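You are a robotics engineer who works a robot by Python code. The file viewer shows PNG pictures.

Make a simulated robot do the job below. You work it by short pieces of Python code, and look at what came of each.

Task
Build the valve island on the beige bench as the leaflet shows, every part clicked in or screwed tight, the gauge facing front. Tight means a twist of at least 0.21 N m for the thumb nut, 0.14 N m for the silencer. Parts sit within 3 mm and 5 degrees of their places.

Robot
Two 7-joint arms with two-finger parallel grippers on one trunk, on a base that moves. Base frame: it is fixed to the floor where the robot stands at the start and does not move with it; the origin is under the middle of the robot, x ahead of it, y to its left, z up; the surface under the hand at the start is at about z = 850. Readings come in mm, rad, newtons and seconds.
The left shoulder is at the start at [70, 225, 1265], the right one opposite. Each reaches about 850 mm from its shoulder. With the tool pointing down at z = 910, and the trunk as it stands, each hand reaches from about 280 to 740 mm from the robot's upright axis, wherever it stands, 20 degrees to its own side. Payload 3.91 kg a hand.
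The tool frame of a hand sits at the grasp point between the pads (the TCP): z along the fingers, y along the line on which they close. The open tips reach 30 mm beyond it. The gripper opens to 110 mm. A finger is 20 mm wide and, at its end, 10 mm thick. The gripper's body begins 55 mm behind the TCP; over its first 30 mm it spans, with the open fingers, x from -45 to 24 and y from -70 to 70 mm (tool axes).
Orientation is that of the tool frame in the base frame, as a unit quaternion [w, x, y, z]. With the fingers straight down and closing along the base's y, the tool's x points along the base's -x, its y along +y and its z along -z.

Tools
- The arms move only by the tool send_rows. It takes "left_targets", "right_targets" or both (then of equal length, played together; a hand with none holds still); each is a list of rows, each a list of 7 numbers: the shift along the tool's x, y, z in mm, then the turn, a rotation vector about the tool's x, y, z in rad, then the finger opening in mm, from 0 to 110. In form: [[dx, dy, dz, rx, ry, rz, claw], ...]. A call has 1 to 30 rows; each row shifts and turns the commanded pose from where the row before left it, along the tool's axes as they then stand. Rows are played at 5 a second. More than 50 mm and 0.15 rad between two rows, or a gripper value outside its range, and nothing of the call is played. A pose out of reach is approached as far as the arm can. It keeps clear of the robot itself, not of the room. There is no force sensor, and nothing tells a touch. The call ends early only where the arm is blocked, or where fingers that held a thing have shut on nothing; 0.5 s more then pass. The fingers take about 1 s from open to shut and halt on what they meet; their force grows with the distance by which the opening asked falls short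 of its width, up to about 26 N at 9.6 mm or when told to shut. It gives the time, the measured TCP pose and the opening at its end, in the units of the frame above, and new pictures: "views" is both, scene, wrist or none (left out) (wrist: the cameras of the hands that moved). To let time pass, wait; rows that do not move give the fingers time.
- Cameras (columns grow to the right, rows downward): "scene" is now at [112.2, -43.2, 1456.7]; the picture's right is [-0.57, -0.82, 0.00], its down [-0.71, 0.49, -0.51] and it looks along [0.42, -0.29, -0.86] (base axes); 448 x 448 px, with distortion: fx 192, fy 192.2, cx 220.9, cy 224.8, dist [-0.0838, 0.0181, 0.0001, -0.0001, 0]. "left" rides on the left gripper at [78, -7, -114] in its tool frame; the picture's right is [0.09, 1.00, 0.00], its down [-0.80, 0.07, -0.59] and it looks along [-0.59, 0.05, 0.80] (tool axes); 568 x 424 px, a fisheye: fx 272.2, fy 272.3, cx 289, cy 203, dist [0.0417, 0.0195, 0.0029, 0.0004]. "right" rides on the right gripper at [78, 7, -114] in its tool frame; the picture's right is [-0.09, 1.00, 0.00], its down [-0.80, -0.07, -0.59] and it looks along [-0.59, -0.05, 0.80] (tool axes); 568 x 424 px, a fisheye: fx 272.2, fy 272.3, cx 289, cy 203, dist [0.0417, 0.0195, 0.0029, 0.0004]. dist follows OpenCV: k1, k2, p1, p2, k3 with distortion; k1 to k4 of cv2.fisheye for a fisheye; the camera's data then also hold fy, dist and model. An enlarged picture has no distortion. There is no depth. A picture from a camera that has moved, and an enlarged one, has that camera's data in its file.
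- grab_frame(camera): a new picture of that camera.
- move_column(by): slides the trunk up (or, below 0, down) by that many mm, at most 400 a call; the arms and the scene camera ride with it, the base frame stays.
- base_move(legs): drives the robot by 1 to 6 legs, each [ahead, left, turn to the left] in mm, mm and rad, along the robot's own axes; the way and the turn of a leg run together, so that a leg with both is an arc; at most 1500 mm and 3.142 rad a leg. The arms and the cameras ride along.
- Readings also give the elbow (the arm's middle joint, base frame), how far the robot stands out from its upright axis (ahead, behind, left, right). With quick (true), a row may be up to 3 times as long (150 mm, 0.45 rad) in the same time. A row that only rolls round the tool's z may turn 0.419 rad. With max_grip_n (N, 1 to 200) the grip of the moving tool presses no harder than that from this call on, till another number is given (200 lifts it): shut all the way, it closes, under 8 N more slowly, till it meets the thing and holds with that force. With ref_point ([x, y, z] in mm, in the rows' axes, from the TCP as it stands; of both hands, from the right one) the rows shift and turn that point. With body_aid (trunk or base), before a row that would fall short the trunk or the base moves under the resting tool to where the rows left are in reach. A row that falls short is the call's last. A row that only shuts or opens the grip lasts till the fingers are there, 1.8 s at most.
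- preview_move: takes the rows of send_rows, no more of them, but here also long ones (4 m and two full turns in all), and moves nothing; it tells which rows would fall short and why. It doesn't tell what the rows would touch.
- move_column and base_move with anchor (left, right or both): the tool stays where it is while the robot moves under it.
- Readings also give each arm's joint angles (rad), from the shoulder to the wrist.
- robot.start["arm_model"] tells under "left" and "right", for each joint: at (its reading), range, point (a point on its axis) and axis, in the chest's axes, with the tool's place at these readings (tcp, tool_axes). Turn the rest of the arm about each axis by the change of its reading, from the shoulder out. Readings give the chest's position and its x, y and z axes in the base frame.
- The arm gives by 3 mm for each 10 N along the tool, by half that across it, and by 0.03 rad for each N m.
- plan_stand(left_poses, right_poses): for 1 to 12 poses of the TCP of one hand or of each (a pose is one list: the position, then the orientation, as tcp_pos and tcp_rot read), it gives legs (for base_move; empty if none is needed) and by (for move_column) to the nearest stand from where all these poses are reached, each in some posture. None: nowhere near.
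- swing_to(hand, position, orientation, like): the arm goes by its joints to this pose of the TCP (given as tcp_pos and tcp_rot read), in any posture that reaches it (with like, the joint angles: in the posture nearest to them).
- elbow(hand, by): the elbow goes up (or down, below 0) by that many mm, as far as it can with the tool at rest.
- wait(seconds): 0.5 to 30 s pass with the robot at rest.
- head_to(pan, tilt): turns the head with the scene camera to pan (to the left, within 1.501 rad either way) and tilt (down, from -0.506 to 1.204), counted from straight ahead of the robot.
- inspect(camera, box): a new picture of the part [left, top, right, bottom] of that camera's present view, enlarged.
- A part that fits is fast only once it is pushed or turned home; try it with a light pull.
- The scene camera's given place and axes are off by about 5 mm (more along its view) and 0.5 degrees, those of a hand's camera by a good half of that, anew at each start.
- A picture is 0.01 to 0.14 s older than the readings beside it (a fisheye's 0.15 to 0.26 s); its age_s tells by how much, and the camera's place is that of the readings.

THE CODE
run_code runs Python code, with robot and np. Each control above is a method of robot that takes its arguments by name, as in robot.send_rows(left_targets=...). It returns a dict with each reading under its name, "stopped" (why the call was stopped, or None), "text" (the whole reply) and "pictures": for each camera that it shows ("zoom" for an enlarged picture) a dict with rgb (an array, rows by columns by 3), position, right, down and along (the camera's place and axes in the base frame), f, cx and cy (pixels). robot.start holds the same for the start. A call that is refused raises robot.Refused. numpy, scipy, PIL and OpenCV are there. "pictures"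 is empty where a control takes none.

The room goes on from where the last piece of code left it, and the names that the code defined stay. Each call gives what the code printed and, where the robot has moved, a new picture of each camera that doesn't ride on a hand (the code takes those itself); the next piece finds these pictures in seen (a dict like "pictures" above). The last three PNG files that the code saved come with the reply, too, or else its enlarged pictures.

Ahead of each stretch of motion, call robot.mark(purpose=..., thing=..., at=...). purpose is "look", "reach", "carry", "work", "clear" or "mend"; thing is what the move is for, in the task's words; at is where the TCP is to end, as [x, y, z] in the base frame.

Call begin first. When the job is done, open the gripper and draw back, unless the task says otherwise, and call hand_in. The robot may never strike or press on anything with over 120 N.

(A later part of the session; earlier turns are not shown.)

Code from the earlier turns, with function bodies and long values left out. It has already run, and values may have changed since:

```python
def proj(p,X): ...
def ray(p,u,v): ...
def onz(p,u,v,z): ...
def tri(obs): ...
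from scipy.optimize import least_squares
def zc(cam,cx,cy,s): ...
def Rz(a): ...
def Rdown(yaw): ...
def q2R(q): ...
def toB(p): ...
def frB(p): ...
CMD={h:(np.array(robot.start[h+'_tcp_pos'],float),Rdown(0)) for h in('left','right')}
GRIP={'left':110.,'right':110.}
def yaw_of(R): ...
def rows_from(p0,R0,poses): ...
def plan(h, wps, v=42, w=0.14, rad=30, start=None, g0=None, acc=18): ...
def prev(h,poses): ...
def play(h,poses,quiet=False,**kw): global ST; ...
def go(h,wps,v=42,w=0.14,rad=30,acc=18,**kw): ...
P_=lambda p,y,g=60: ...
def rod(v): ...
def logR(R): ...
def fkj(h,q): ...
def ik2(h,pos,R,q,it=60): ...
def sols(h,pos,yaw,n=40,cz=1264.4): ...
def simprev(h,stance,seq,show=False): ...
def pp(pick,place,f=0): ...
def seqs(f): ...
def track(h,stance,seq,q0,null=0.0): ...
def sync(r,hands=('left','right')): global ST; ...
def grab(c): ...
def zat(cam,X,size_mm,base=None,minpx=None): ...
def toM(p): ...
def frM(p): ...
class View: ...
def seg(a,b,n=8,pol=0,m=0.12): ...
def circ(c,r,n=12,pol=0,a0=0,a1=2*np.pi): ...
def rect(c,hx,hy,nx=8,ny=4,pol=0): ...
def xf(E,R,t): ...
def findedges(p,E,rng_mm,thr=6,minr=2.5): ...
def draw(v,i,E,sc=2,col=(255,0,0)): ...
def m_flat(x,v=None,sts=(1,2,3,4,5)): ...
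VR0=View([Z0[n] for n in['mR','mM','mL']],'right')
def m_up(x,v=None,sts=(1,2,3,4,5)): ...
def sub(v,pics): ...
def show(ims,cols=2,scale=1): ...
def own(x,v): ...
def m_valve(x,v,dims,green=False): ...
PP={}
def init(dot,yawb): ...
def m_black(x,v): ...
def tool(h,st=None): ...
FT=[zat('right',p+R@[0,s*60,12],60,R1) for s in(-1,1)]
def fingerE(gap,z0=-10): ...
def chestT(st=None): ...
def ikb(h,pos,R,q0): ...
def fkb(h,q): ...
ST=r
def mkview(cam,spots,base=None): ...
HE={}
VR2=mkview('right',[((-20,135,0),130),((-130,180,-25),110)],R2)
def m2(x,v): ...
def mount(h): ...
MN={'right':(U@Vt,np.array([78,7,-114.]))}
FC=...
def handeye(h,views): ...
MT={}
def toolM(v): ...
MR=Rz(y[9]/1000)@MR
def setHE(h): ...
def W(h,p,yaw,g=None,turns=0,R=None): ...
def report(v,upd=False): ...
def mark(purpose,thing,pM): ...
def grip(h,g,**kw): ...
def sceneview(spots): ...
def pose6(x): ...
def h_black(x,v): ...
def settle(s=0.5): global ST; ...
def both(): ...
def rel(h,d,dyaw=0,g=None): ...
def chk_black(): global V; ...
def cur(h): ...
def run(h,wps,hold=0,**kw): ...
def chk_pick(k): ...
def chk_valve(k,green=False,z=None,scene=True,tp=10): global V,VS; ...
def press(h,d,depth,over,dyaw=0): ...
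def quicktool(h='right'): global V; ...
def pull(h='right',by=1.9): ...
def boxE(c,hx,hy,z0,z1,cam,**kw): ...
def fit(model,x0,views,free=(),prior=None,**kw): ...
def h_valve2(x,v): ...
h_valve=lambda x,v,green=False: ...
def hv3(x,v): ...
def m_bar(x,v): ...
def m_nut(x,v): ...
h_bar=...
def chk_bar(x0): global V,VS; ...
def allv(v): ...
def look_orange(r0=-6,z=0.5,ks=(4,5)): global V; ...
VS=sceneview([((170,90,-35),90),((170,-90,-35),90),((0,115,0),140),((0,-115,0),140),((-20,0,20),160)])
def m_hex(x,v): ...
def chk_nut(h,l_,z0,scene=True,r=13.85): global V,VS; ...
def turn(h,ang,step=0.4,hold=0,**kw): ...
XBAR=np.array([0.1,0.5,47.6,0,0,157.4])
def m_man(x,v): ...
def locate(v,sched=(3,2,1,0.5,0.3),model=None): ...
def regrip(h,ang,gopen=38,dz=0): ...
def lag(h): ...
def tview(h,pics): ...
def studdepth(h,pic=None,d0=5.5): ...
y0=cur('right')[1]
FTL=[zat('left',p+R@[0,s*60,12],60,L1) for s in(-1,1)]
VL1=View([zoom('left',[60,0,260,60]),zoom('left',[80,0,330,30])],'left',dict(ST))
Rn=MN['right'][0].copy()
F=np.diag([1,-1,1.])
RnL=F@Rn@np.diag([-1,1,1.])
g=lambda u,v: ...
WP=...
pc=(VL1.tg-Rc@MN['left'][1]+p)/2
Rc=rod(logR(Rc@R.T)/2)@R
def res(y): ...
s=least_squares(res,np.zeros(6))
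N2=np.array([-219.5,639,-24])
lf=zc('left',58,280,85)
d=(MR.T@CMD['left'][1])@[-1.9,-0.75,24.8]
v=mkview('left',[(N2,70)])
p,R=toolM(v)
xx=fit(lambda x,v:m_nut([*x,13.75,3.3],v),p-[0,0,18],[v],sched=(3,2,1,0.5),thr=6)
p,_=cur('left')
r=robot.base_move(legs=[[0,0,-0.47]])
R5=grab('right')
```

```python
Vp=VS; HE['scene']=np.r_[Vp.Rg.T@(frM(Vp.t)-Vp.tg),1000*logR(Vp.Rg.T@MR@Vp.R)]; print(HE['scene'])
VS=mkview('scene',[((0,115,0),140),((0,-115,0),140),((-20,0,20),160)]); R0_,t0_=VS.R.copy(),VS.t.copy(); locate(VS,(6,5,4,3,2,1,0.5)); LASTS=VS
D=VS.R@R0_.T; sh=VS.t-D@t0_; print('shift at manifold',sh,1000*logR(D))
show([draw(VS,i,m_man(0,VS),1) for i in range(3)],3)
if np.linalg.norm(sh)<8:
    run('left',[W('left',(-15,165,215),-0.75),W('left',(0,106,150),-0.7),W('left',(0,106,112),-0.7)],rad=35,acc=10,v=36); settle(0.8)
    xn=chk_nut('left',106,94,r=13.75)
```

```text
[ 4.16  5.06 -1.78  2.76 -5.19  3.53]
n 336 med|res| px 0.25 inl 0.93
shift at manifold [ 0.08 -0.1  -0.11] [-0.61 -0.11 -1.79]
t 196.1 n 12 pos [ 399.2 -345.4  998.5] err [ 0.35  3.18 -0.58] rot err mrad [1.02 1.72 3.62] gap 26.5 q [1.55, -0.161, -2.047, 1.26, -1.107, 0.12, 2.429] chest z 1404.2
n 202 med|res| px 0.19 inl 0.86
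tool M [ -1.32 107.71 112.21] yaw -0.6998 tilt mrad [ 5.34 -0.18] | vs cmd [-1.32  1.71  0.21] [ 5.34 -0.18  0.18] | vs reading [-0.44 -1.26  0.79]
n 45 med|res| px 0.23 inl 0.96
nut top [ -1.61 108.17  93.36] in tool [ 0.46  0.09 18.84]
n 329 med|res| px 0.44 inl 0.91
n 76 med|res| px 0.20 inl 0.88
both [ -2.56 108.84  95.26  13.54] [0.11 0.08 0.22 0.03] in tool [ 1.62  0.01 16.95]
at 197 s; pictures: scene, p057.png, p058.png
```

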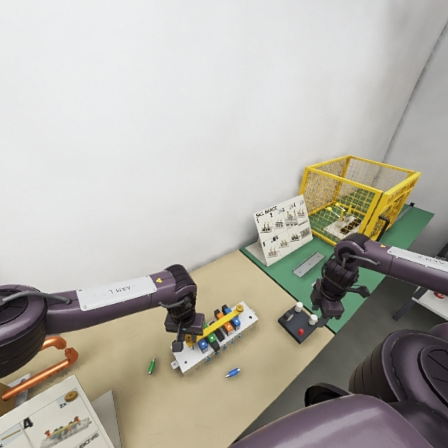

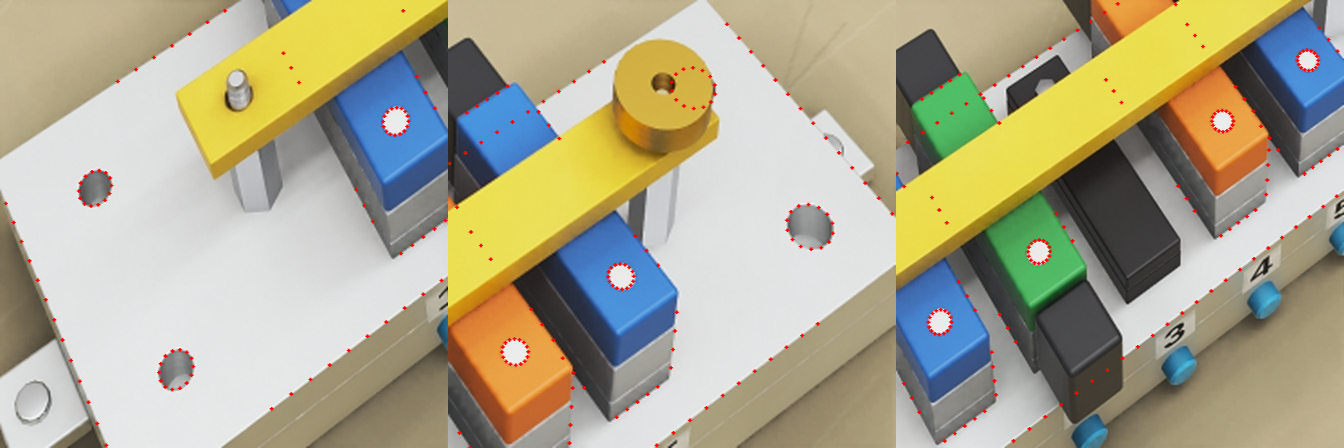

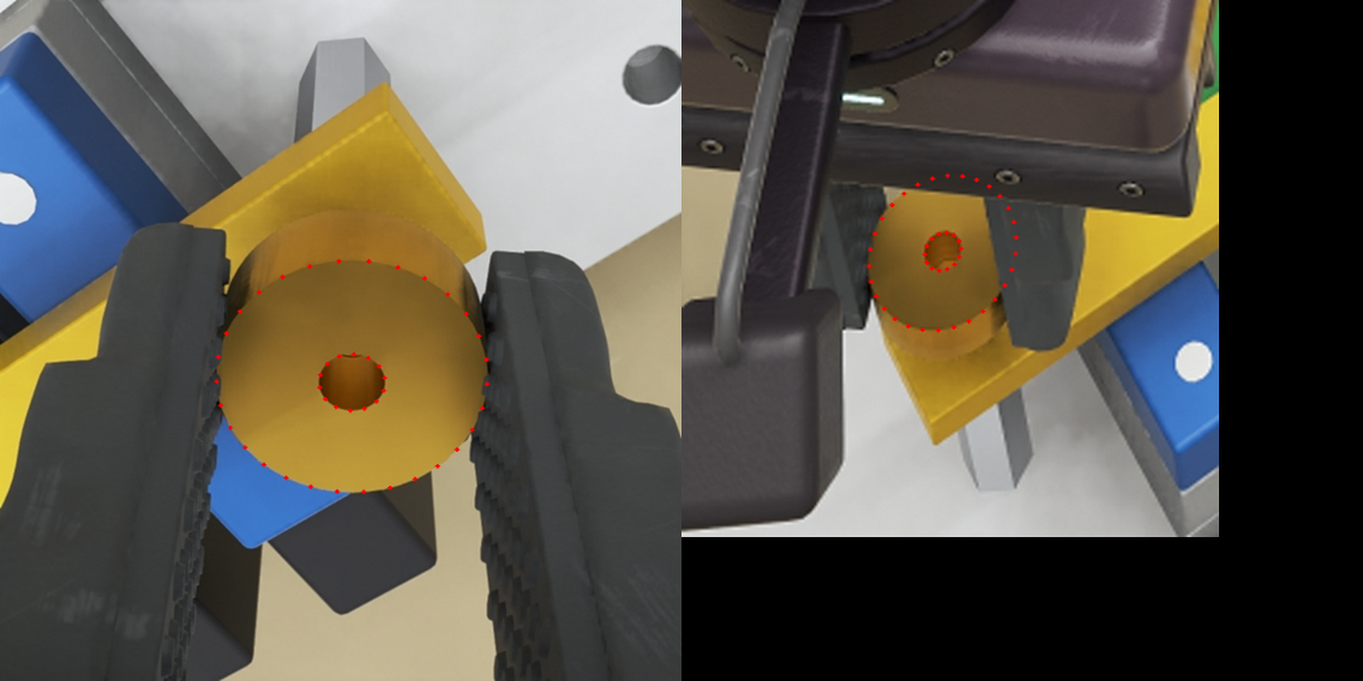

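```python
mark('work','second thumb nut',(0,106,92))
play('left',[rel('left',(1.7,-2.2,-z)) for z in(2,5,8,10.5,13,16,18.6,18.6,18.6)])
xn=chk_nut('left',106,78,r=13.75,scene=False)
p,R=CMD['left']; print(prev('left',[(p,R@Rz(5.35*(i+1)/14),0) for i in range(14)]))
if abs(xn[2]-77.3)<1: turn('left',5.35)
```

```text
t 198.8 n 9 pos [ 398.5 -348.8  983.4] err [-1.13  2.45  2.92] rot err mrad [3.76 2.42 3.62] gap 26.5 q [1.511, -0.19, -2.072, 1.196, -1.091, 0.12, 2.403] chest z 1402.8
n 194 med|res| px 0.22 inl 0.85
tool M [  0.13 105.1   95.91] yaw -0.6997 tilt mrad [6.04 1.11] | vs cmd [-1.57  1.3   2.51] [6.04 1.11 0.24] | vs reading [ 0.37 -0.58 -0.4 ]
n 46 med|res| px 0.19 inl 0.93
nut top [ -0.18 105.53  76.83] in tool [ 0.43  0.06 19.09]
every row is in reach
t 202.1 n 14 pos [ 399.  -349.   982.6] err [-0.63  2.25  2.12] rot err mrad [ 2.27  3.85 -5.94] gap 26.1 q [1.637, -0.26, -2.258, 1.251, -0.906, 0.267, -2.801] chest z 1402.3
at 202 s; pictures: scene, p059.png
```

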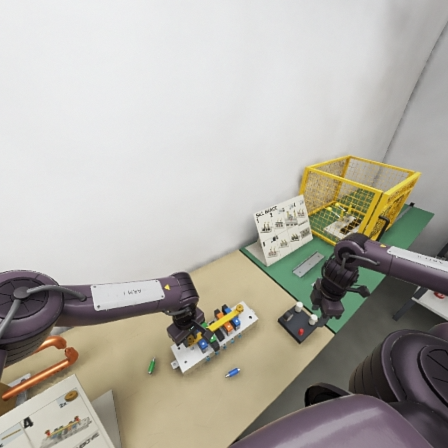

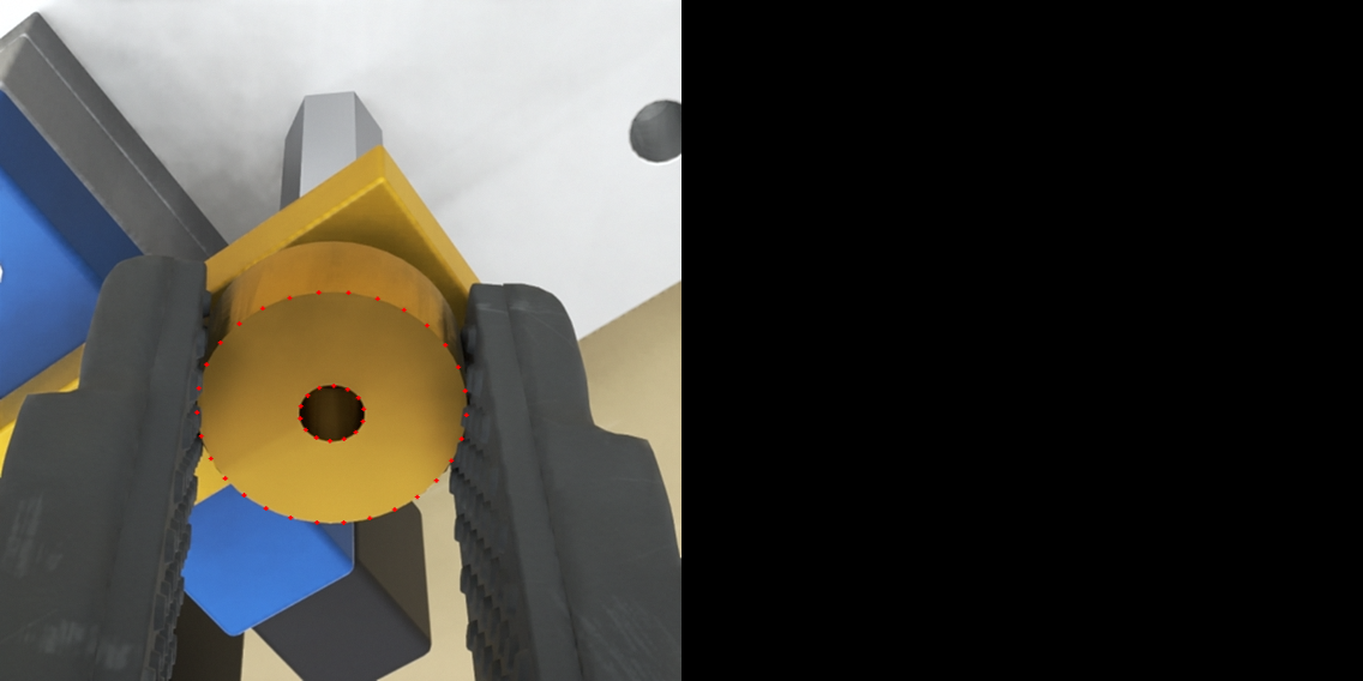

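```python
def stroke(h,back,fwd,up,down,gopen=38,hold=0):
    play(h,[rel(h,(0,0,up),g=gopen)],quiet=True); turn(h,-back,quiet=True)
    play(h,[rel(h,(0,0,0),g=0),rel(h,(0,0,-down),g=0)],quiet=True); turn(h,fwd,hold=hold)
stroke('left',5.5,5.5,1.3,1.2)
stroke('left',5.5,5.5,0.3,1.2)
stroke('left',5.5,5.5,0.3,1.2,hold=3)
dprev,x=studdepth('left',d0=6.4); print(dprev,x)
xn=chk_nut('left',106,74,r=13.75,scene=False); show([studdepth.im],1)
```

```text
t 210.5 n 14 pos [ 400.  -349.3  982.2] err [0.37 1.95 1.62] rot err mrad [6.12 1.58 0.18] gap 26.9 q [1.618, -0.246, -2.224, 1.243, -0.946, 0.246, -2.824] chest z 1401.8
t 218.8 n 14 pos [ 400.1 -347.3  981.7] err [0.47 3.95 2.02] rot err mrad [6.12 1.58 0.18] gap 26.2 q [1.602, -0.248, -2.224, 1.229, -0.948, 0.237, -2.838] chest z 1406.4
t 227.6 n 17 pos [ 400.  -348.5  980. ] err [0.37 2.75 1.22] rot err mrad [ 1.99 -0.14  2.18] gap 27.1 q [1.597, -0.25, -2.225, 1.227, -0.946, 0.232, -2.833] chest z 1406.5
6.343237338182394 [ -0.67   0.14 -19.22]
n 179 med|res| px 0.31 inl 0.82
tool M [  0.38 105.82  93.22] yaw 0.2311 tilt mrad [ 4.58 -1.64] | vs cmd [-1.32  2.02  1.52] [ 4.58 -1.64 -2.04] | vs reading [-0.66 -0.68  0.3 ]
n 41 med|res| px 0.23 inl 0.98
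nut top [ -0.41 105.81  74.16] in tool [ 0.82  0.09 19.06]
at 228 s; pictures: scene, p060.png, p061.png
```

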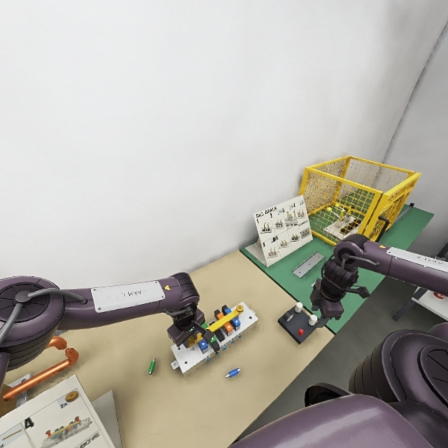

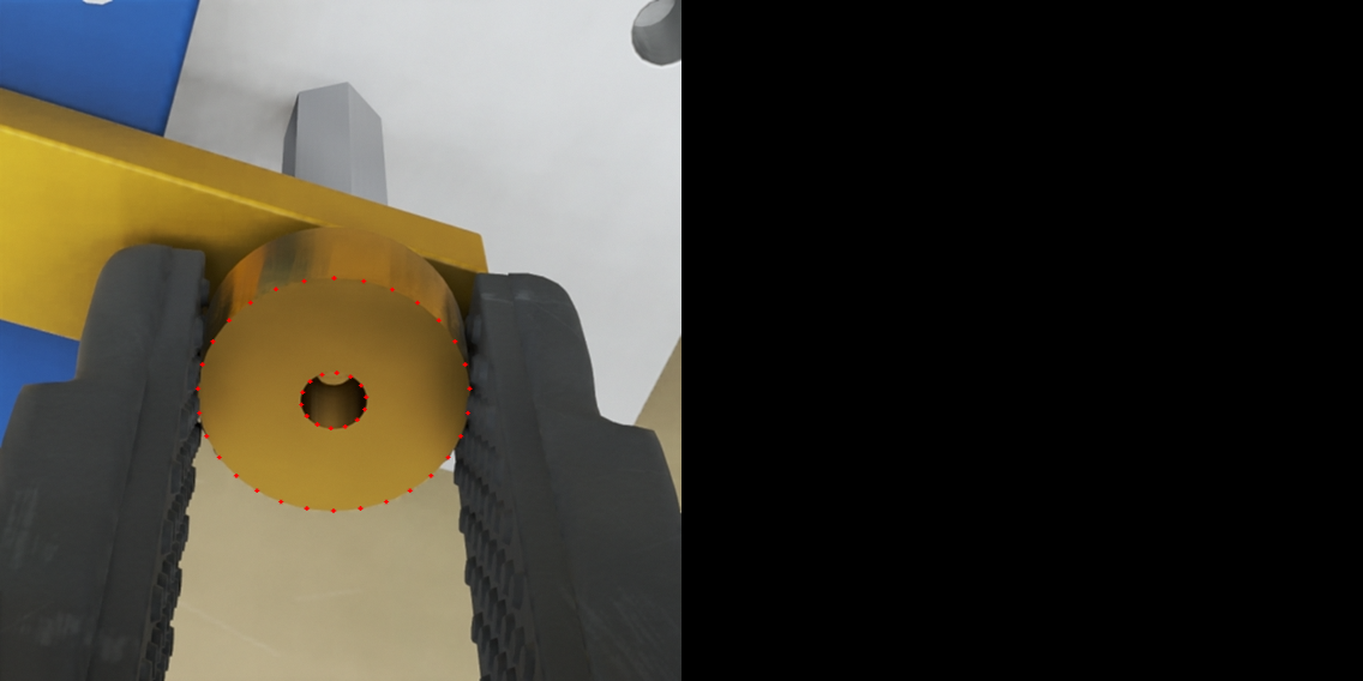

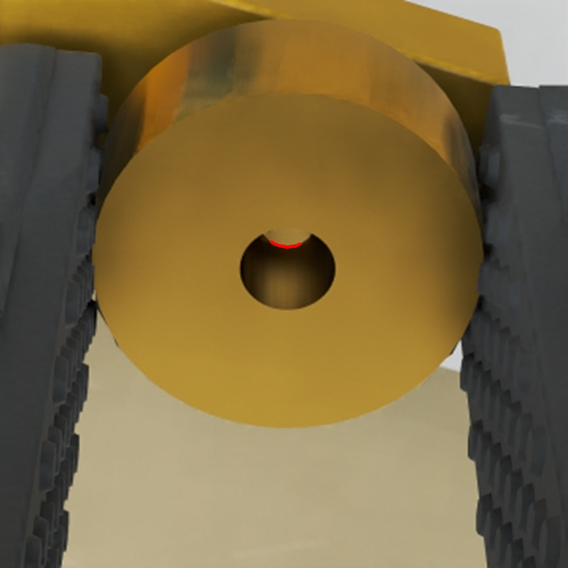

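```python
def turnseq(h,steps,**kw):
    p,R=CMD[h]; return play(h,[(p,R@Rz(a),GRIP[h]) for a in np.cumsum(steps)],**kw)
play('left',[rel('left',(0,0,0.6),g=38)],quiet=True); turn('left',-4.5,quiet=True)
play('left',[rel('left',(0,0,0),g=0),rel('left',(0,0,-0.7),g=0)],quiet=True)
turnseq('left',[0.4]*7+[0.3,0.25,0.25,0.25,0.25,0.2,0.2,0,0])
d,x=studdepth('left',d0=5.9); print('depth',d,'advance rad',(dprev-d)*2*np.pi,'of 4.5')
SPL=[((0,106,40),120),((-30,140,0),100),((-35,50,20),100),((30,140,0),100),((-40,-20,20),120)]
Va=mkview('left',SPL); locate(Va); _,Ra=report(Va); show([studdepth.im],1)
```

```text
t 235.6 n 16 pos [ 399.8 -348.9  979.8] err [0.17 2.35 1.12] rot err mrad [ 5.98 -0.41  2.18] gap 26.9 q [1.609, -0.26, -2.243, 1.229, -0.932, 0.25, -2.819] chest z 1405.9
depth 5.806278757219756 advance rad 3.373810266468449 of 4.5
n 312 med|res| px 0.30 inl 0.87
tool M [  1.22 105.53  93.12] yaw 0.2408 tilt mrad [9.9  4.57] | vs cmd [-0.48  1.73  1.52] [9.92 4.53 7.59] | vs reading [ 0.22 -0.52  0.4 ]
at 236 s; pictures: scene, p062.png
```

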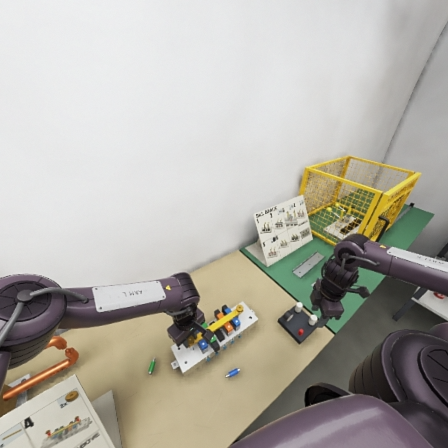

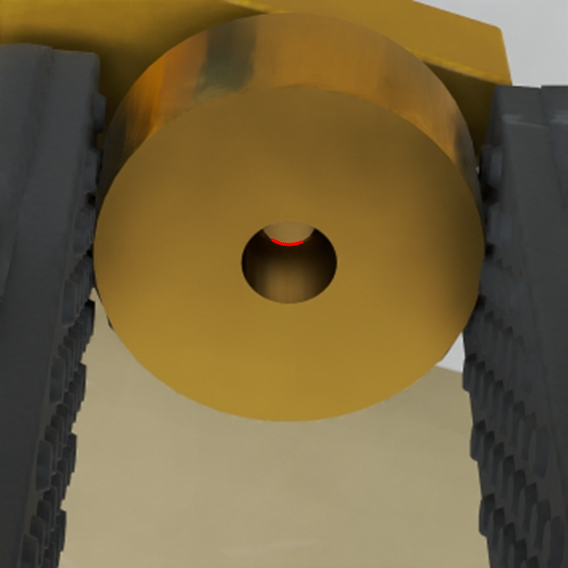

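```python
mark('clear','second thumb nut',(-80,460,265))
play('left',[rel('left',(0,0,1.0),g=45)]*3,quiet=True)
Vb=mkview('left',SPL); locate(Vb); _,Rb=report(Vb); sb=1000*(yaw_of(Ra)-yaw_of(Rb)); print('spring-back mrad',sb)
if sb>7.5:
    y0=cur('left')[1]
    run('left',[W('left',(1.7,104,165),y0,60),W('left',(-70,260,265),y0+0.1,70),W('left',(-80,460,265),y0+0.1,70)],rad=40,acc=12)
    R5=grab('right'); SH=grab('scene')
    VH=View([zc('right',200,100,90),zc('right',250,135,90)],'right',dict(ST)); d=HE['right']; VH.t=toM(VH.tg+VH.Rg@d[:3]); VH.R=MR.T@VH.Rg@rod(d[3:]/1000)
    VS=sceneview([((0,115,0),140),((0,-115,0),140),((-20,0,20),160)]); locate(VS); LASTS=VS
    VSH=sub(VS,[zc('scene',304,316,34),zc('scene',294,323,34)])
    show(VH.pics+VSH.pics,2,1.3)
```

```text
n 333 med|res| px 0.33 inl 0.88
tool M [  1.68 104.88  94.41] yaw 0.2325 tilt mrad [ 2.66 10.27] | vs cmd [-0.02  1.08  1.81] [ 2.65 10.27 -0.72] | vs reading [ 0.33 -0.02  0.6 ]
spring-back mrad 8.305684449158552
15 left hand would fall short: row 15 (row 15: joint 3, 7 at its end (1 is at the shoulder); short by 10.0 mm and 0.0 rad; another posture of the arm reaches the last pose; with body_aid the robot looks for a place from which the rows are in reach)
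Traceback (most recent call last):
  File "code89", line 7, in <module>
    run('left',[W('left',(1.7,104,165),y0,60),W('left',(-70,260,265),y0+0.1,70),W('left',(-80,460,265),y0+0.1,70)],rad=40,acc=12)
    ~~~^^^^^^^^^^^^^^^^^^^^^^^^^^^^^^^^^^^^^^^^^^^^^^^^^^^^^^^^^^^^^^^^^^^^^^^^^^^^^^^^^^^^^^^^^^^^^^^^^^^^^^^^^^^^^^^^^^^^^^^^^^
  File "code37", line 7, in run
    if 'every row' not in t: print(len(pl_),t); raise RuntimeError('preview')
                                                ^^^^^^^^^^^^^^^^^^^^^^^^^^^^^
RuntimeError: preview
at 237 s; pictures: scene, 757_zoom.png, 758_zoom.png, 759_zoom.png
```

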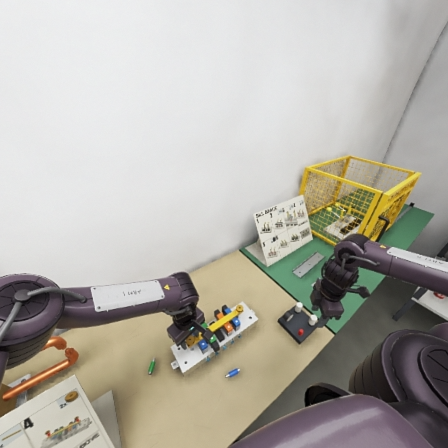

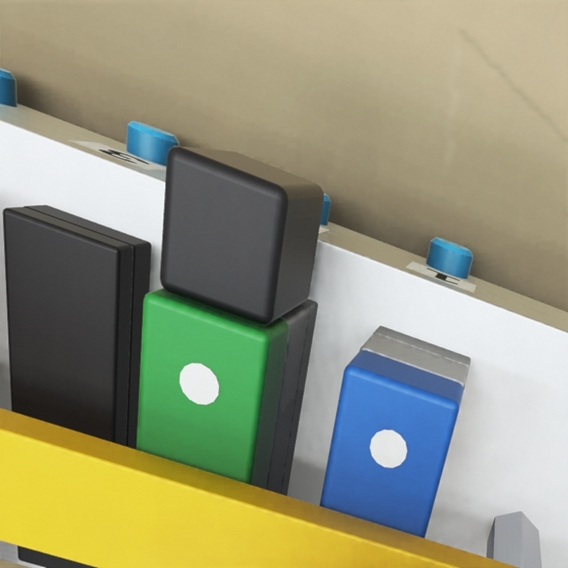

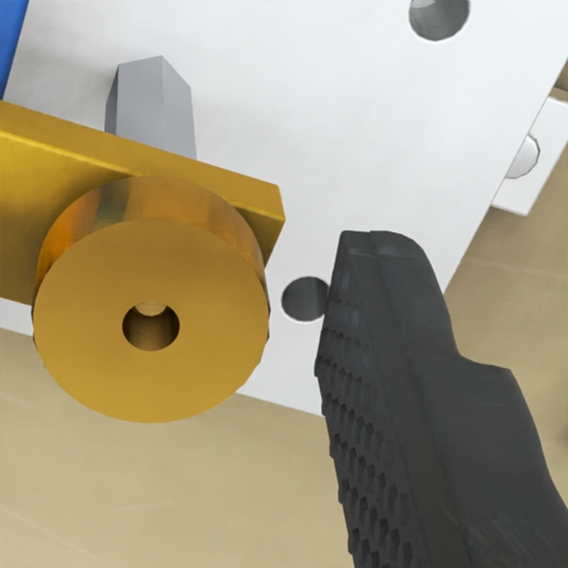

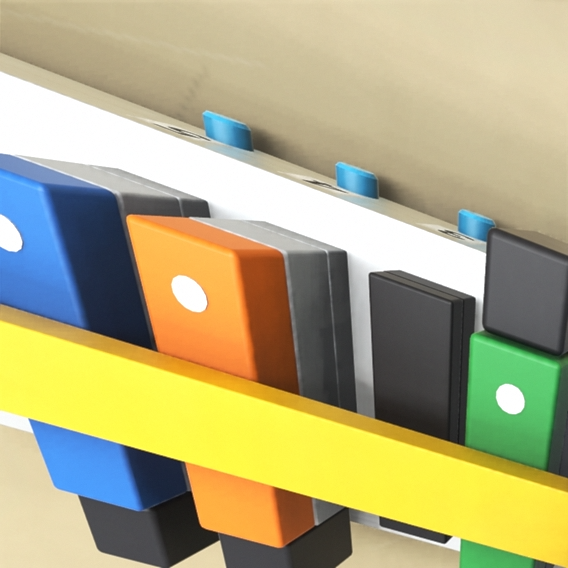

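```python
run('left',[W('left',(1.7,104,165),y0,60),W('left',(-70,260,265),y0+0.5,70),W('left',(-80,460,265),y0+1.1,70)],rad=40,acc=12); settle(0.5)
def calv(v):
    d=HE[v.cam]; v.t=toM(v.tg+v.Rg@d[:3]); v.R=MR.T@v.Rg@rod(d[3:]/1000); return v
VH=calv(View([zc('right',200,100,90),zc('right',250,135,90)],'right',dict(ST)))
VS=sceneview([((0,115,0),140),((0,-115,0),140),((-20,0,20),160)]); locate(VS); LASTS=VS
VSH=sub(VS,[zc('scene',304,316,34),zc('scene',294,323,34)])
show(VH.pics+VSH.pics,2,1.3)
```

```text
t 240.3 n 15 pos [ 452.6   12.4 1152.3] err [-0.18  2.09  0.22] rot err mrad [-0.08  4.47 -5.85] gap 69.4 q [2.112, 1.201, -2.105, 2.412, -1.414, 0.11, -2.115] chest z 1404.4
n 337 med|res| px 0.32 inl 0.93
at 241 s; pictures: scene, p063.png
```

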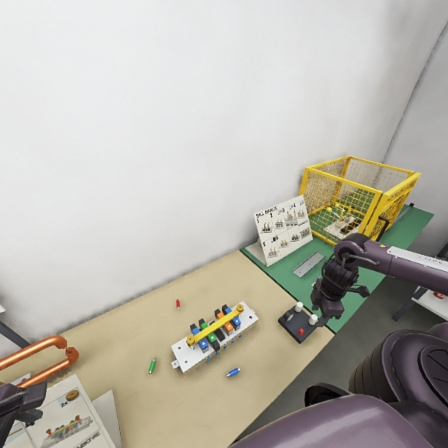

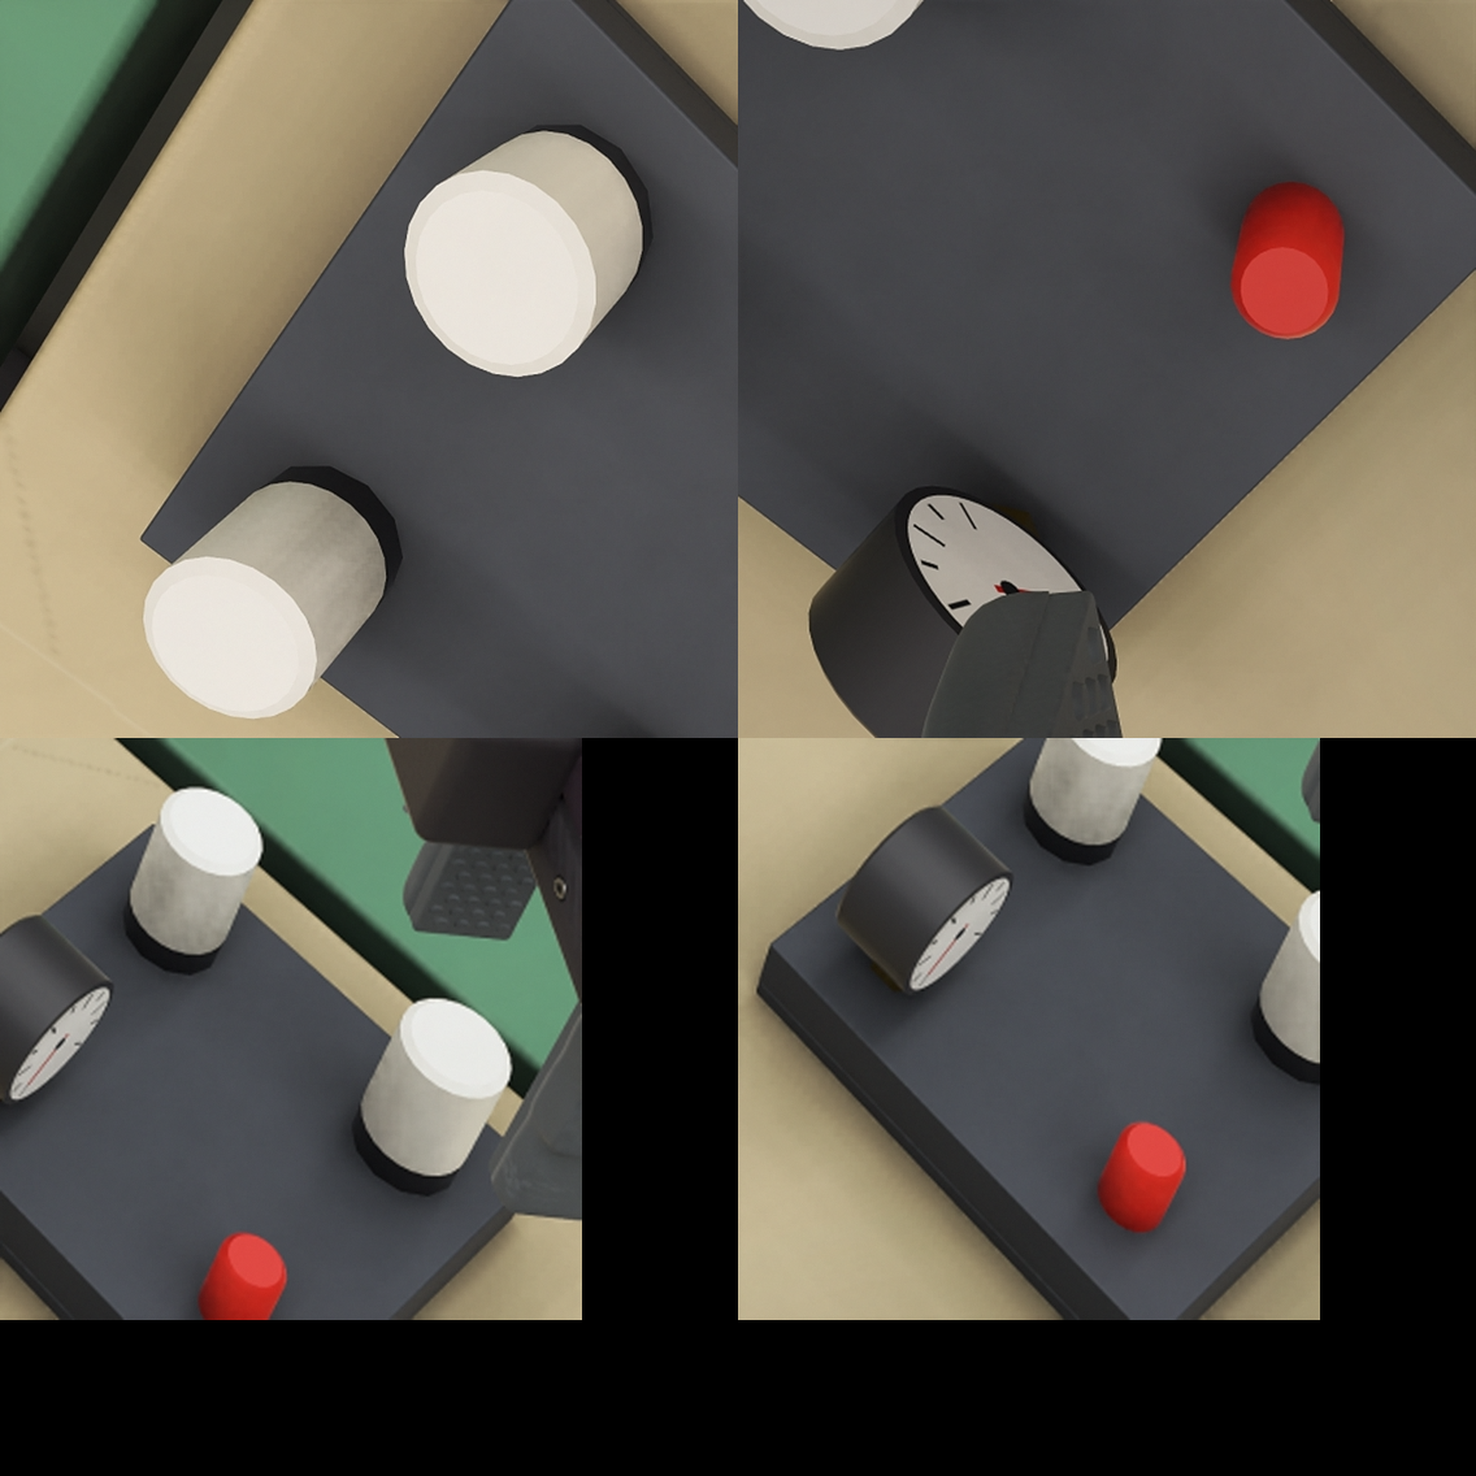

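```python
def g(u,v): return ((u%738.4)+0.5)/1.3-0.5,((v%738.4)+0.5)/1.3-0.5
HP={}
for k,(i,a,j,b) in dict(sF=(0,(498,276),0,(457,1047)),sB=(0,(228,640),0,(212,829)),plug=(1,(1284,292),1,(1155,1149)),dial=(1,(1009,589),1,(961,934)),bF=(0,(565,217),0,(407,1146)),bB=(0,(322,541),0,(173,931))).items():
    X,e=tri([(VH.pic(i),*g(*a)),(VSH.pic(j),*g(*b))]); HP[k]=X; print(k,X,round(e[0],2))
# holder top height from its corner
cb=onz(VSH.pic(1),*g(757,992),-40); dr=ray(VSH.pic(1),*g(772,944)); o=VSH.t; s_=((cb-o)[:2]@dr[:2])/(dr[:2]@dr[:2]); print('holder corner',cb,o+s_*dr)
def cylE(c,r,z0,z1,cam,n=8):
    d=np.array(cam[:2])-c[:2]; a=np.arctan2(d[1],d[0]); b=np.arccos(min(r/np.linalg.norm(d),0.99))
    return np.vstack([seg((c[0]+r*np.cos(a+s*b),c[1]+r*np.sin(a+s*b),z0),(c[0]+r*np.cos(a+s*b),c[1]+r*np.sin(a+s*b),z1),n) for s in(-1,1)]+[circ((c[0],c[1],z0),r,12,0,a-1,a+1)])
def m_sil(x,v): return np.vstack([circ(x[:3],x[3],36,-1),cylE(x[:3],x[3],x[2]-x[4],x[2],v.t)])
for k in('sF','sB'):
    PP[k]=fit(m_sil,[*HP[k][:2],HP[k][2]-1,12,28],[VH,VSH],sched=(2,1,0.5),thr=5); print(k,PP[k])
def m_plug(x,v): return np.vstack([circ(x[:3],x[5],20,-1),cylE(x[:3],x[3],x[2]-x[4],x[2]-1.5,v.t)])
PP['plug']=fit(m_plug,[*HP['plug'],7.5,24,6],[VH,VSH],sched=(2,1,0.5),thr=5); print(PP['plug'])
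E=lambda v:np.vstack([m_sil(PP['sF'],v),m_sil(PP['sB'],v),m_plug(PP['plug'],v)])
show([draw(v,i,E(v),1) for v in(VH,VSH) for i in(0,1)],2,1)
# hole depths
for nm,c,r,v in(('sil',(-27,-145),6.86,VR0),('plug',(-27,145),4.63,VR2)):
    print(nm,[ (z,proj(v.pic(0),[c[0],c[1],z])[0].round(0).tolist()) for z in(0,-10,-15,-20)])
show([VR0.pics[0]['rgb'][120:250,170:300],VR2.pics[0]['rgb'][0:130,200:330]],2,5)
```

```text
sF [-185.21 -335.33   30.48] 0.29
sB [-115.03 -335.46   30.31] 0.44
plug [-185.19 -265.17    8.7 ] 0.35
dial [-126.48 -265.55   15.72] 0.27
bF [-184.96 -335.51  -15.27] 0.15
bB [-114.99 -335.54  -15.57] 0.17
holder corner [ -92.1  -242.97  -40.  ] [ -92.12 -242.98  -16.46]
n 135 med|res| px 0.32 inl 0.79
sF [-185.49 -335.02   29.82   12.51   35.83]
n 90 med|res| px 0.53 inl 0.62
sB [-115.33 -335.11   29.69   12.47  -77.33]
n 119 med|res| px 0.12 inl 0.91
[-185.   -264.72    9.19    7.53   24.01    6.05]
sil [(0, [236.0, 185.0]), (-10, [243.0, 184.0]), (-15, [247.0, 183.0]), (-20, [250.0, 183.0])]
plug [(0, [268.0, 30.0]), (-10, [270.0, 34.0]), (-15, [272.0, 37.0]), (-20, [273.0, 39.0])]
at 241 s; pictures: p064.png, p065.png
```

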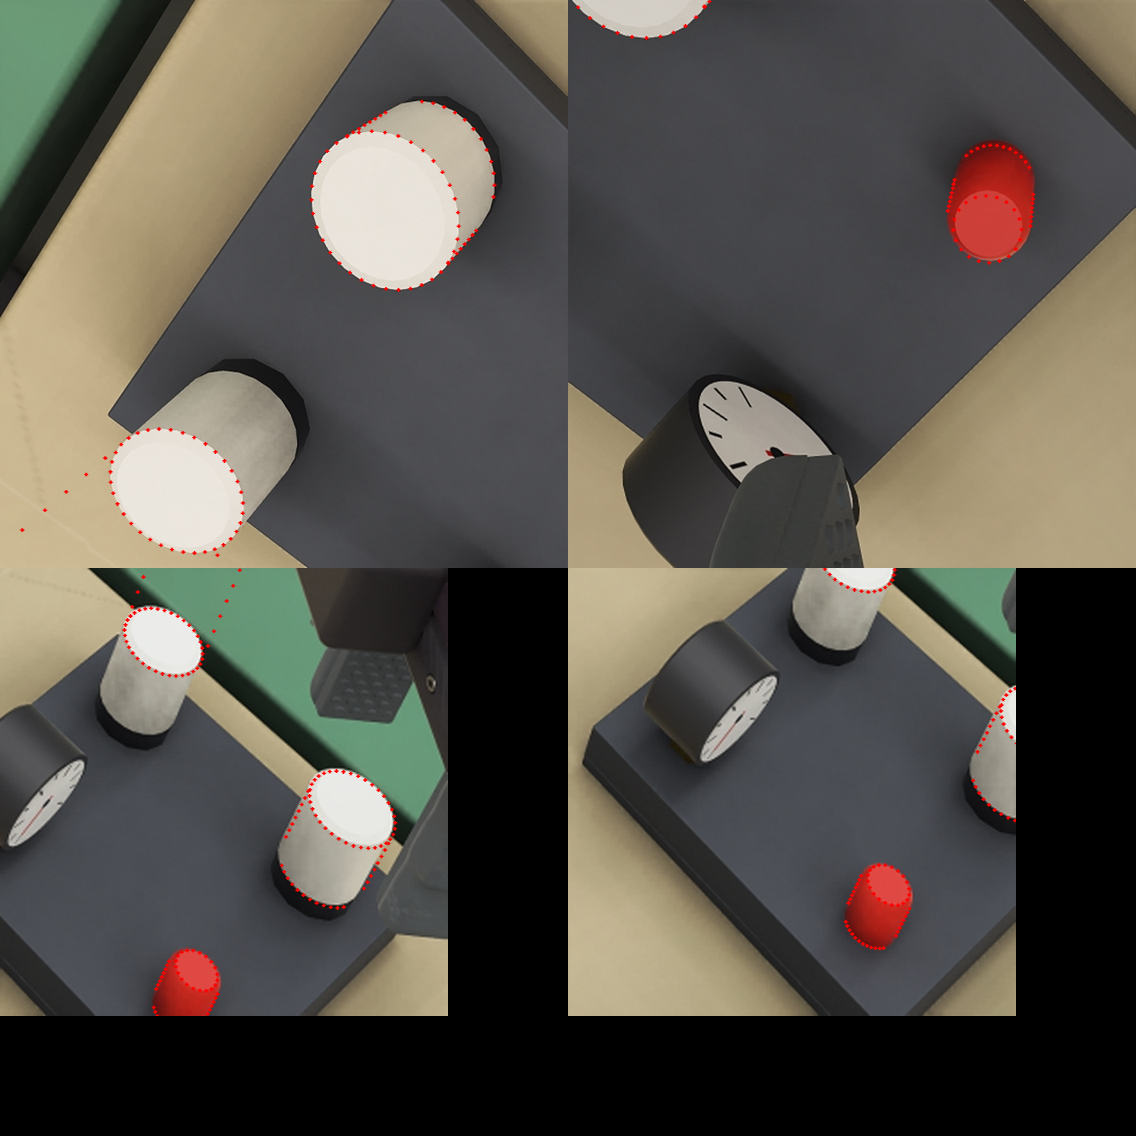

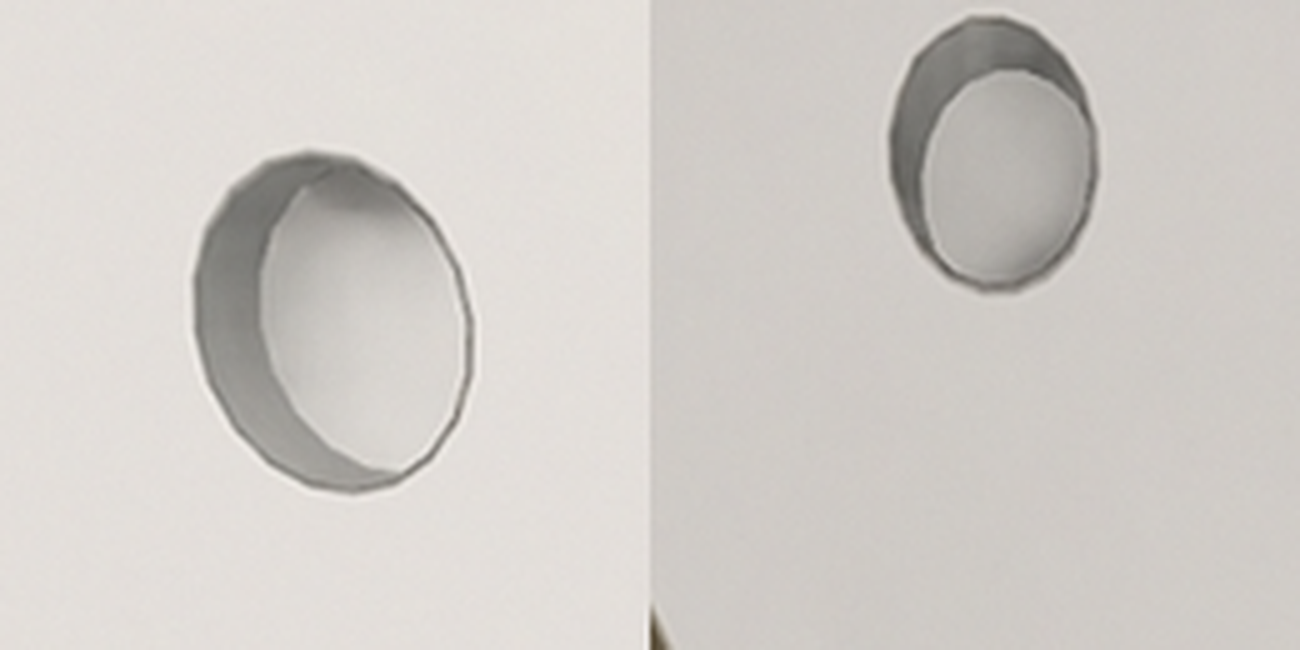

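```python
v=tview('right',[FT[0]]); p=v.pic(0); im=p['rgb'].astype(float).mean(2)
for row in range(180,520,16):
    xs=np.where(im[row,:330]<108)[0]
    # outer silhouette: start of the last dark run
    xs=xs[np.r_[True,np.diff(xs)>1]]
    if len(xs)==0: continue
    d=ray(p,xs[-1],row); X=v.t+d*(-10.8-v.t[0])/d[0]; print(row,xs[-1],'from tip %.1f'%(X[2]+30),'thick %.1f'%(-X[1]-55))
Vx=sub(VS,[zat('scene',frM((0,-125,40)),90)]); x=fit(h_bar,XBAR,[Vx,VS],sched=(1.5,1,0.5),prior=lambda x:np.r_[x[3:5],x[2]-47.5]*30); print(x)
```

```text
180 298 from tip -0.6 thick 7.9
196 172 from tip 1.1 thick 23.0
212 237 from tip 6.5 thick 12.9
228 252 from tip 10.7 thick 9.6
244 241 from tip 14.2 thick 9.6
260 232 from tip 17.6 thick 9.3
276 224 from tip 21.0 thick 9.0
292 215 from tip 24.2 thick 8.7
308 190 from tip 27.0 thick 10.3
324 143 from tip 29.5 thick 14.4
340 131 from tip 32.4 thick 14.4
356 119 from tip 35.1 thick 14.4
372 108 from tip 37.8 thick 14.3
388 97 from tip 40.4 thick 14.3
404 89 from tip 43.0 thick 13.9
420 79 from tip 45.4 thick 13.7
436 67 from tip 47.8 thick 13.7
452 53 from tip 50.0 thick 14.0
468 38 from tip 52.2 thick 14.3
484 25 from tip 54.4 thick 14.4
500 13 from tip 56.5 thick 14.4
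516 1 from tip 58.5 thick 14.4
n 172 med|res| px 0.25 inl 0.97
[  0.31   0.29  47.5    0.     0.   157.36]
at 241 s; pictures: 775_zoom.png
```

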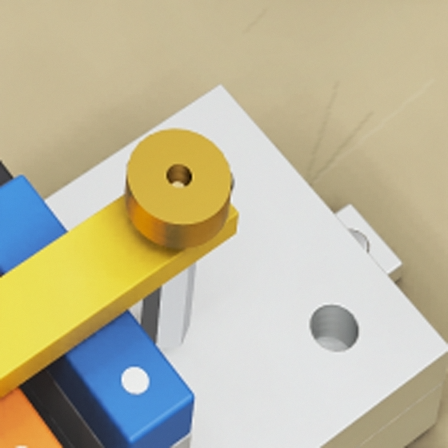

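```python
x=PP['sB']; pk=np.array([x[0],x[1],66.]); yk=2.4
wps=[W('right',(pk[0],pk[1],100),yk,44),W('right',pk,yk,44)]
t=prev('right',plan('right',wps+[W('right',(pk[0],pk[1],47),yk),W('right',(pk[0],pk[1],135),yk),W('right',(27,-145,135),4.75),W('right',(27,-145,65),4.75),W('right',(27,-145,65),2.0),W('right',(27,-145,65),-0.9)])); print(t)
def m_sil(x,v,r=None): 
    r=RS if r is None else r
    return np.vstack([circ(x[:3],r,40,0),cylE(np.array(x[:3]),r,x[2]-35.8,x[2],v.t)])
RS=12.5
if 'every' in t:
    mark('reach','silencer',(pk[0],pk[1],47))
    run('right',wps,hold=3,acc=12)
    v=mkview('right',[((x[0],x[1],15),80),((-115,-265,15),80),((-185,-265,0),60),((-185,-335,15),70)]); p,R=toolM(v); VG=v
    xx=fit(m_sil,x[:3],[sub(v,v.pics[:1])],sched=(4,3,2,1,0.5),thr=5); print(xx,'in tool',(xx-p)@R)
    show([v.base,draw(v,0,m_sil(xx,v),1),v.pics[1],v.pics[2]],2,1.1)
```

```text
every row is in reach
t 244.4 n 18 pos [ 133.5 -716.6  951.9] err [ 2.22  1.16 -1.18] rot err mrad [7.21 0.23 0.27] gap 45.5 q [1.346, 1.398, -1.969, 1.401, -0.949, 0.065, -0.901] chest z 1406.3
n 71 med|res| px 0.21 inl 0.97
[-114.52 -333.93   30.45] in tool [ 1.23  0.83 34.19]
at 244 s; pictures: scene, p066.png
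```

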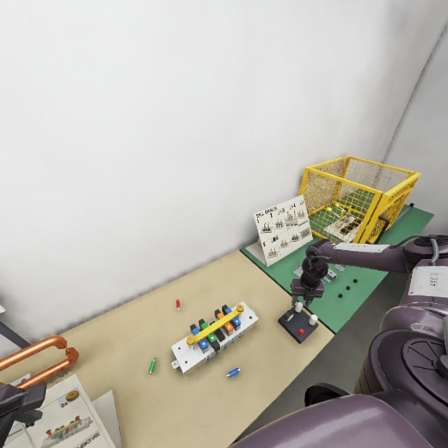

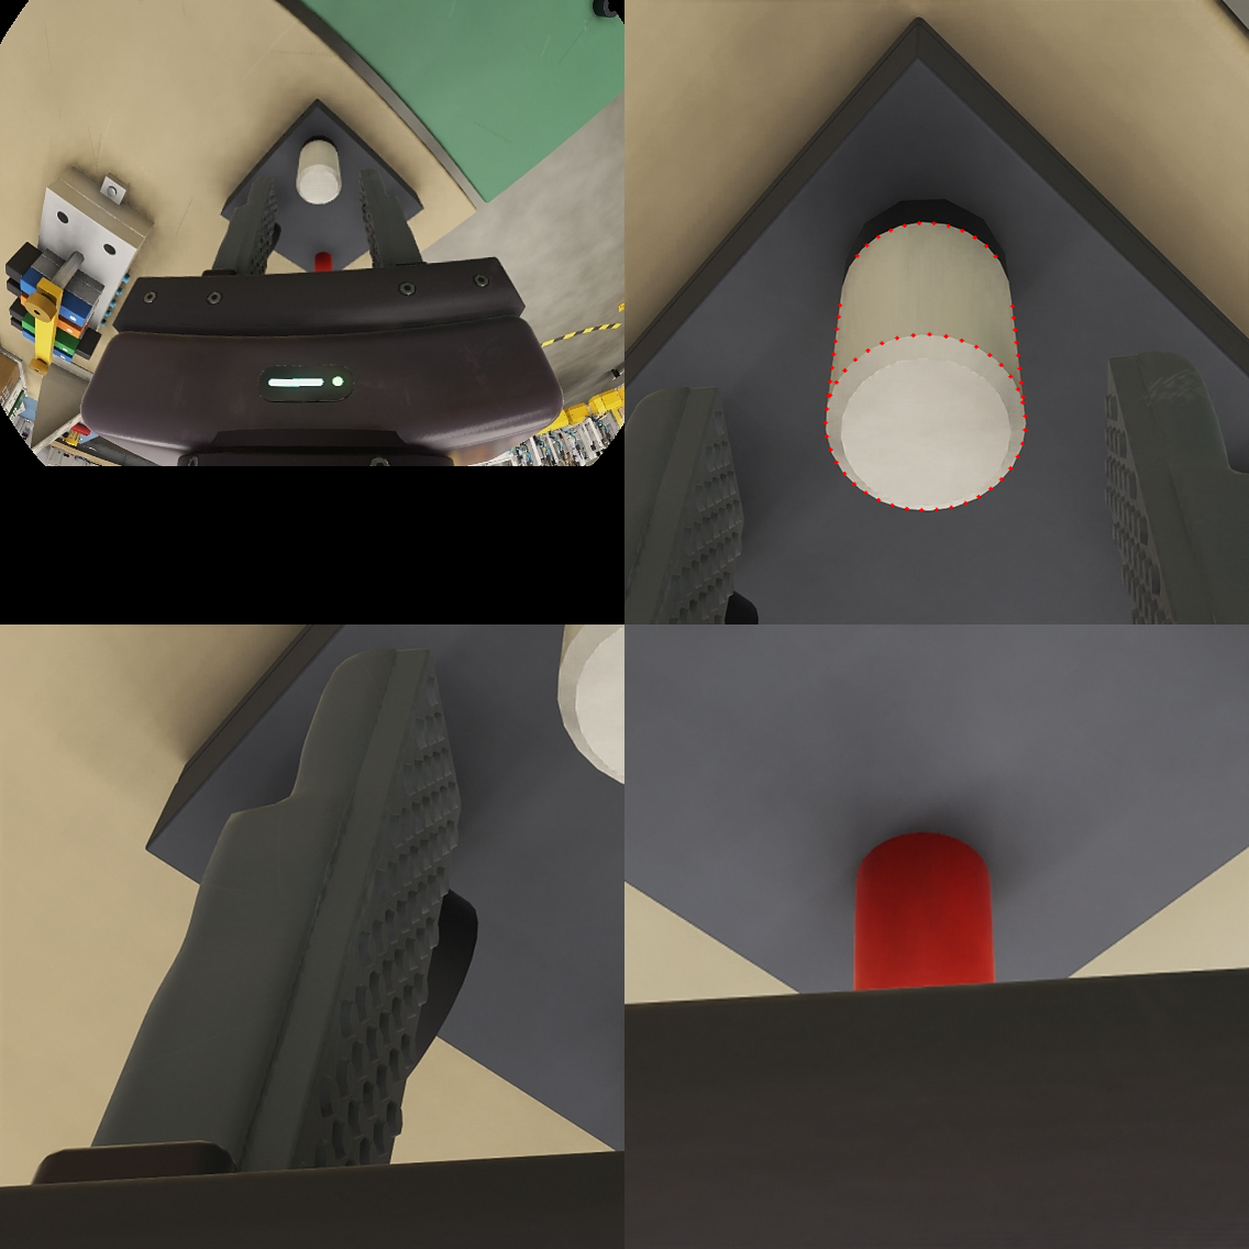

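```python
def take(h,dtool,gs=(42,38,34)):
    d=(MR.T@CMD[h][1])@np.array(dtool,float)
    play(h,[rel(h,d*[1,1,u],g=g_) for u,g_ in zip((0.35,0.75,1,1),(*gs,0))])
def lift_carry(h,zs,wps,**kw):
    pre=[rel(h,(0,0,z)) for z in zs]; pl_=pre+plan(h,wps,start=pre[-1][:2],**kw); t=prev(h,pl_)
    if 'every row' not in t: print(t); raise RuntimeError('preview')
    return play(h,pl_)
take('right',(1.1,0.8,17.2))
mark('carry','silencer',(27,-145,67))
p,_=cur('right')
lift_carry('right',(4,11,20,30),[W('right',(p[0],p[1],135),yk),W('right',(27,-150,135),4.75),W('right',(27,-145,118),4.75),W('right',(27,-145,90),4.75)],acc=11,rad=30,v=40); settle(0.8)
def chk_sil(a_,z0,scene=True):
    global V,VS
    V=mkview('right',[((a_,-145,z0-22),90),((-a_,-145,0),90),((a_,-100,10),100),((-25,-60,40),100),((30,-55,30),100)]); locate(V); p,R=report(V); vs=[sub(V,V.pics[:1])]
    x=fit(m_sil,[p[0],p[1],z0],vs,sched=(3,2,1,0.5),thr=5); print('top',x,'in tool',(x-p)@R)
    if scene:
        VS=sceneview([((a_,-145,z0-25),90),((0,115,0),140),((0,-115,0),140),((-20,0,20),160)]); locate(VS); vs.append(sub(VS,VS.pics[:1]))
        x2=fit(m_sil,x,vs,sched=(1.5,1,0.5),thr=5); print('both',x2)
    show([draw(v,0,np.vstack([m_sil(x,v),circ((a_,-145,0),6.86)]),1) for v in vs],2,1.3); return x
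_mm=m_man
def m_man(x,v):
    if not hasattr(v,'_E2'): v._E2=np.vstack([_mm(x,v)]+[m_nut([0,s*106,73.5,13.75,3.3],v) for s in(-1,1)])
    return v._E2
xs_=chk_sil(27,73)
```

```text
t 245.8 n 4 pos [ 130.9 -718.5  934.9] err [-0.15  0.6  -0.98] rot err mrad [ 4.04 -4.87  0.27] gap 23.5 q [1.3, 1.368, -1.981, 1.363, -0.892, 0.08, -0.897] chest z 1406.3
t 252.2 n 27 pos [ 333.1 -593.   977.7] err [ 0.19 -0.73  0.62] rot err mrad [ 3.26  2.32 -4.39] gap 23.5 q [1.504, 0.918, -2.025, 1.456, -1.063, 0.017, -2.728] chest z 1404.0
n 375 med|res| px 0.23 inl 0.92
tool M [  27.4  -145.25   90.61] yaw -1.5345 tilt mrad [0.39 1.79] | vs cmd [ 0.4  -0.25  0.61] [ 0.39  1.79 -1.35] | vs reading [-0.14  0.32 -0.11]
n 57 med|res| px 0.45 inl 0.74
top [  27.18 -145.8    73.48] in tool [-0.55 -0.21 17.13]
n 456 med|res| px 0.34 inl 0.93
n 88 med|res| px 0.53 inl 0.74
both [  27.22 -146.12   73.03]
at 253 s; pictures: scene, p067.png
```

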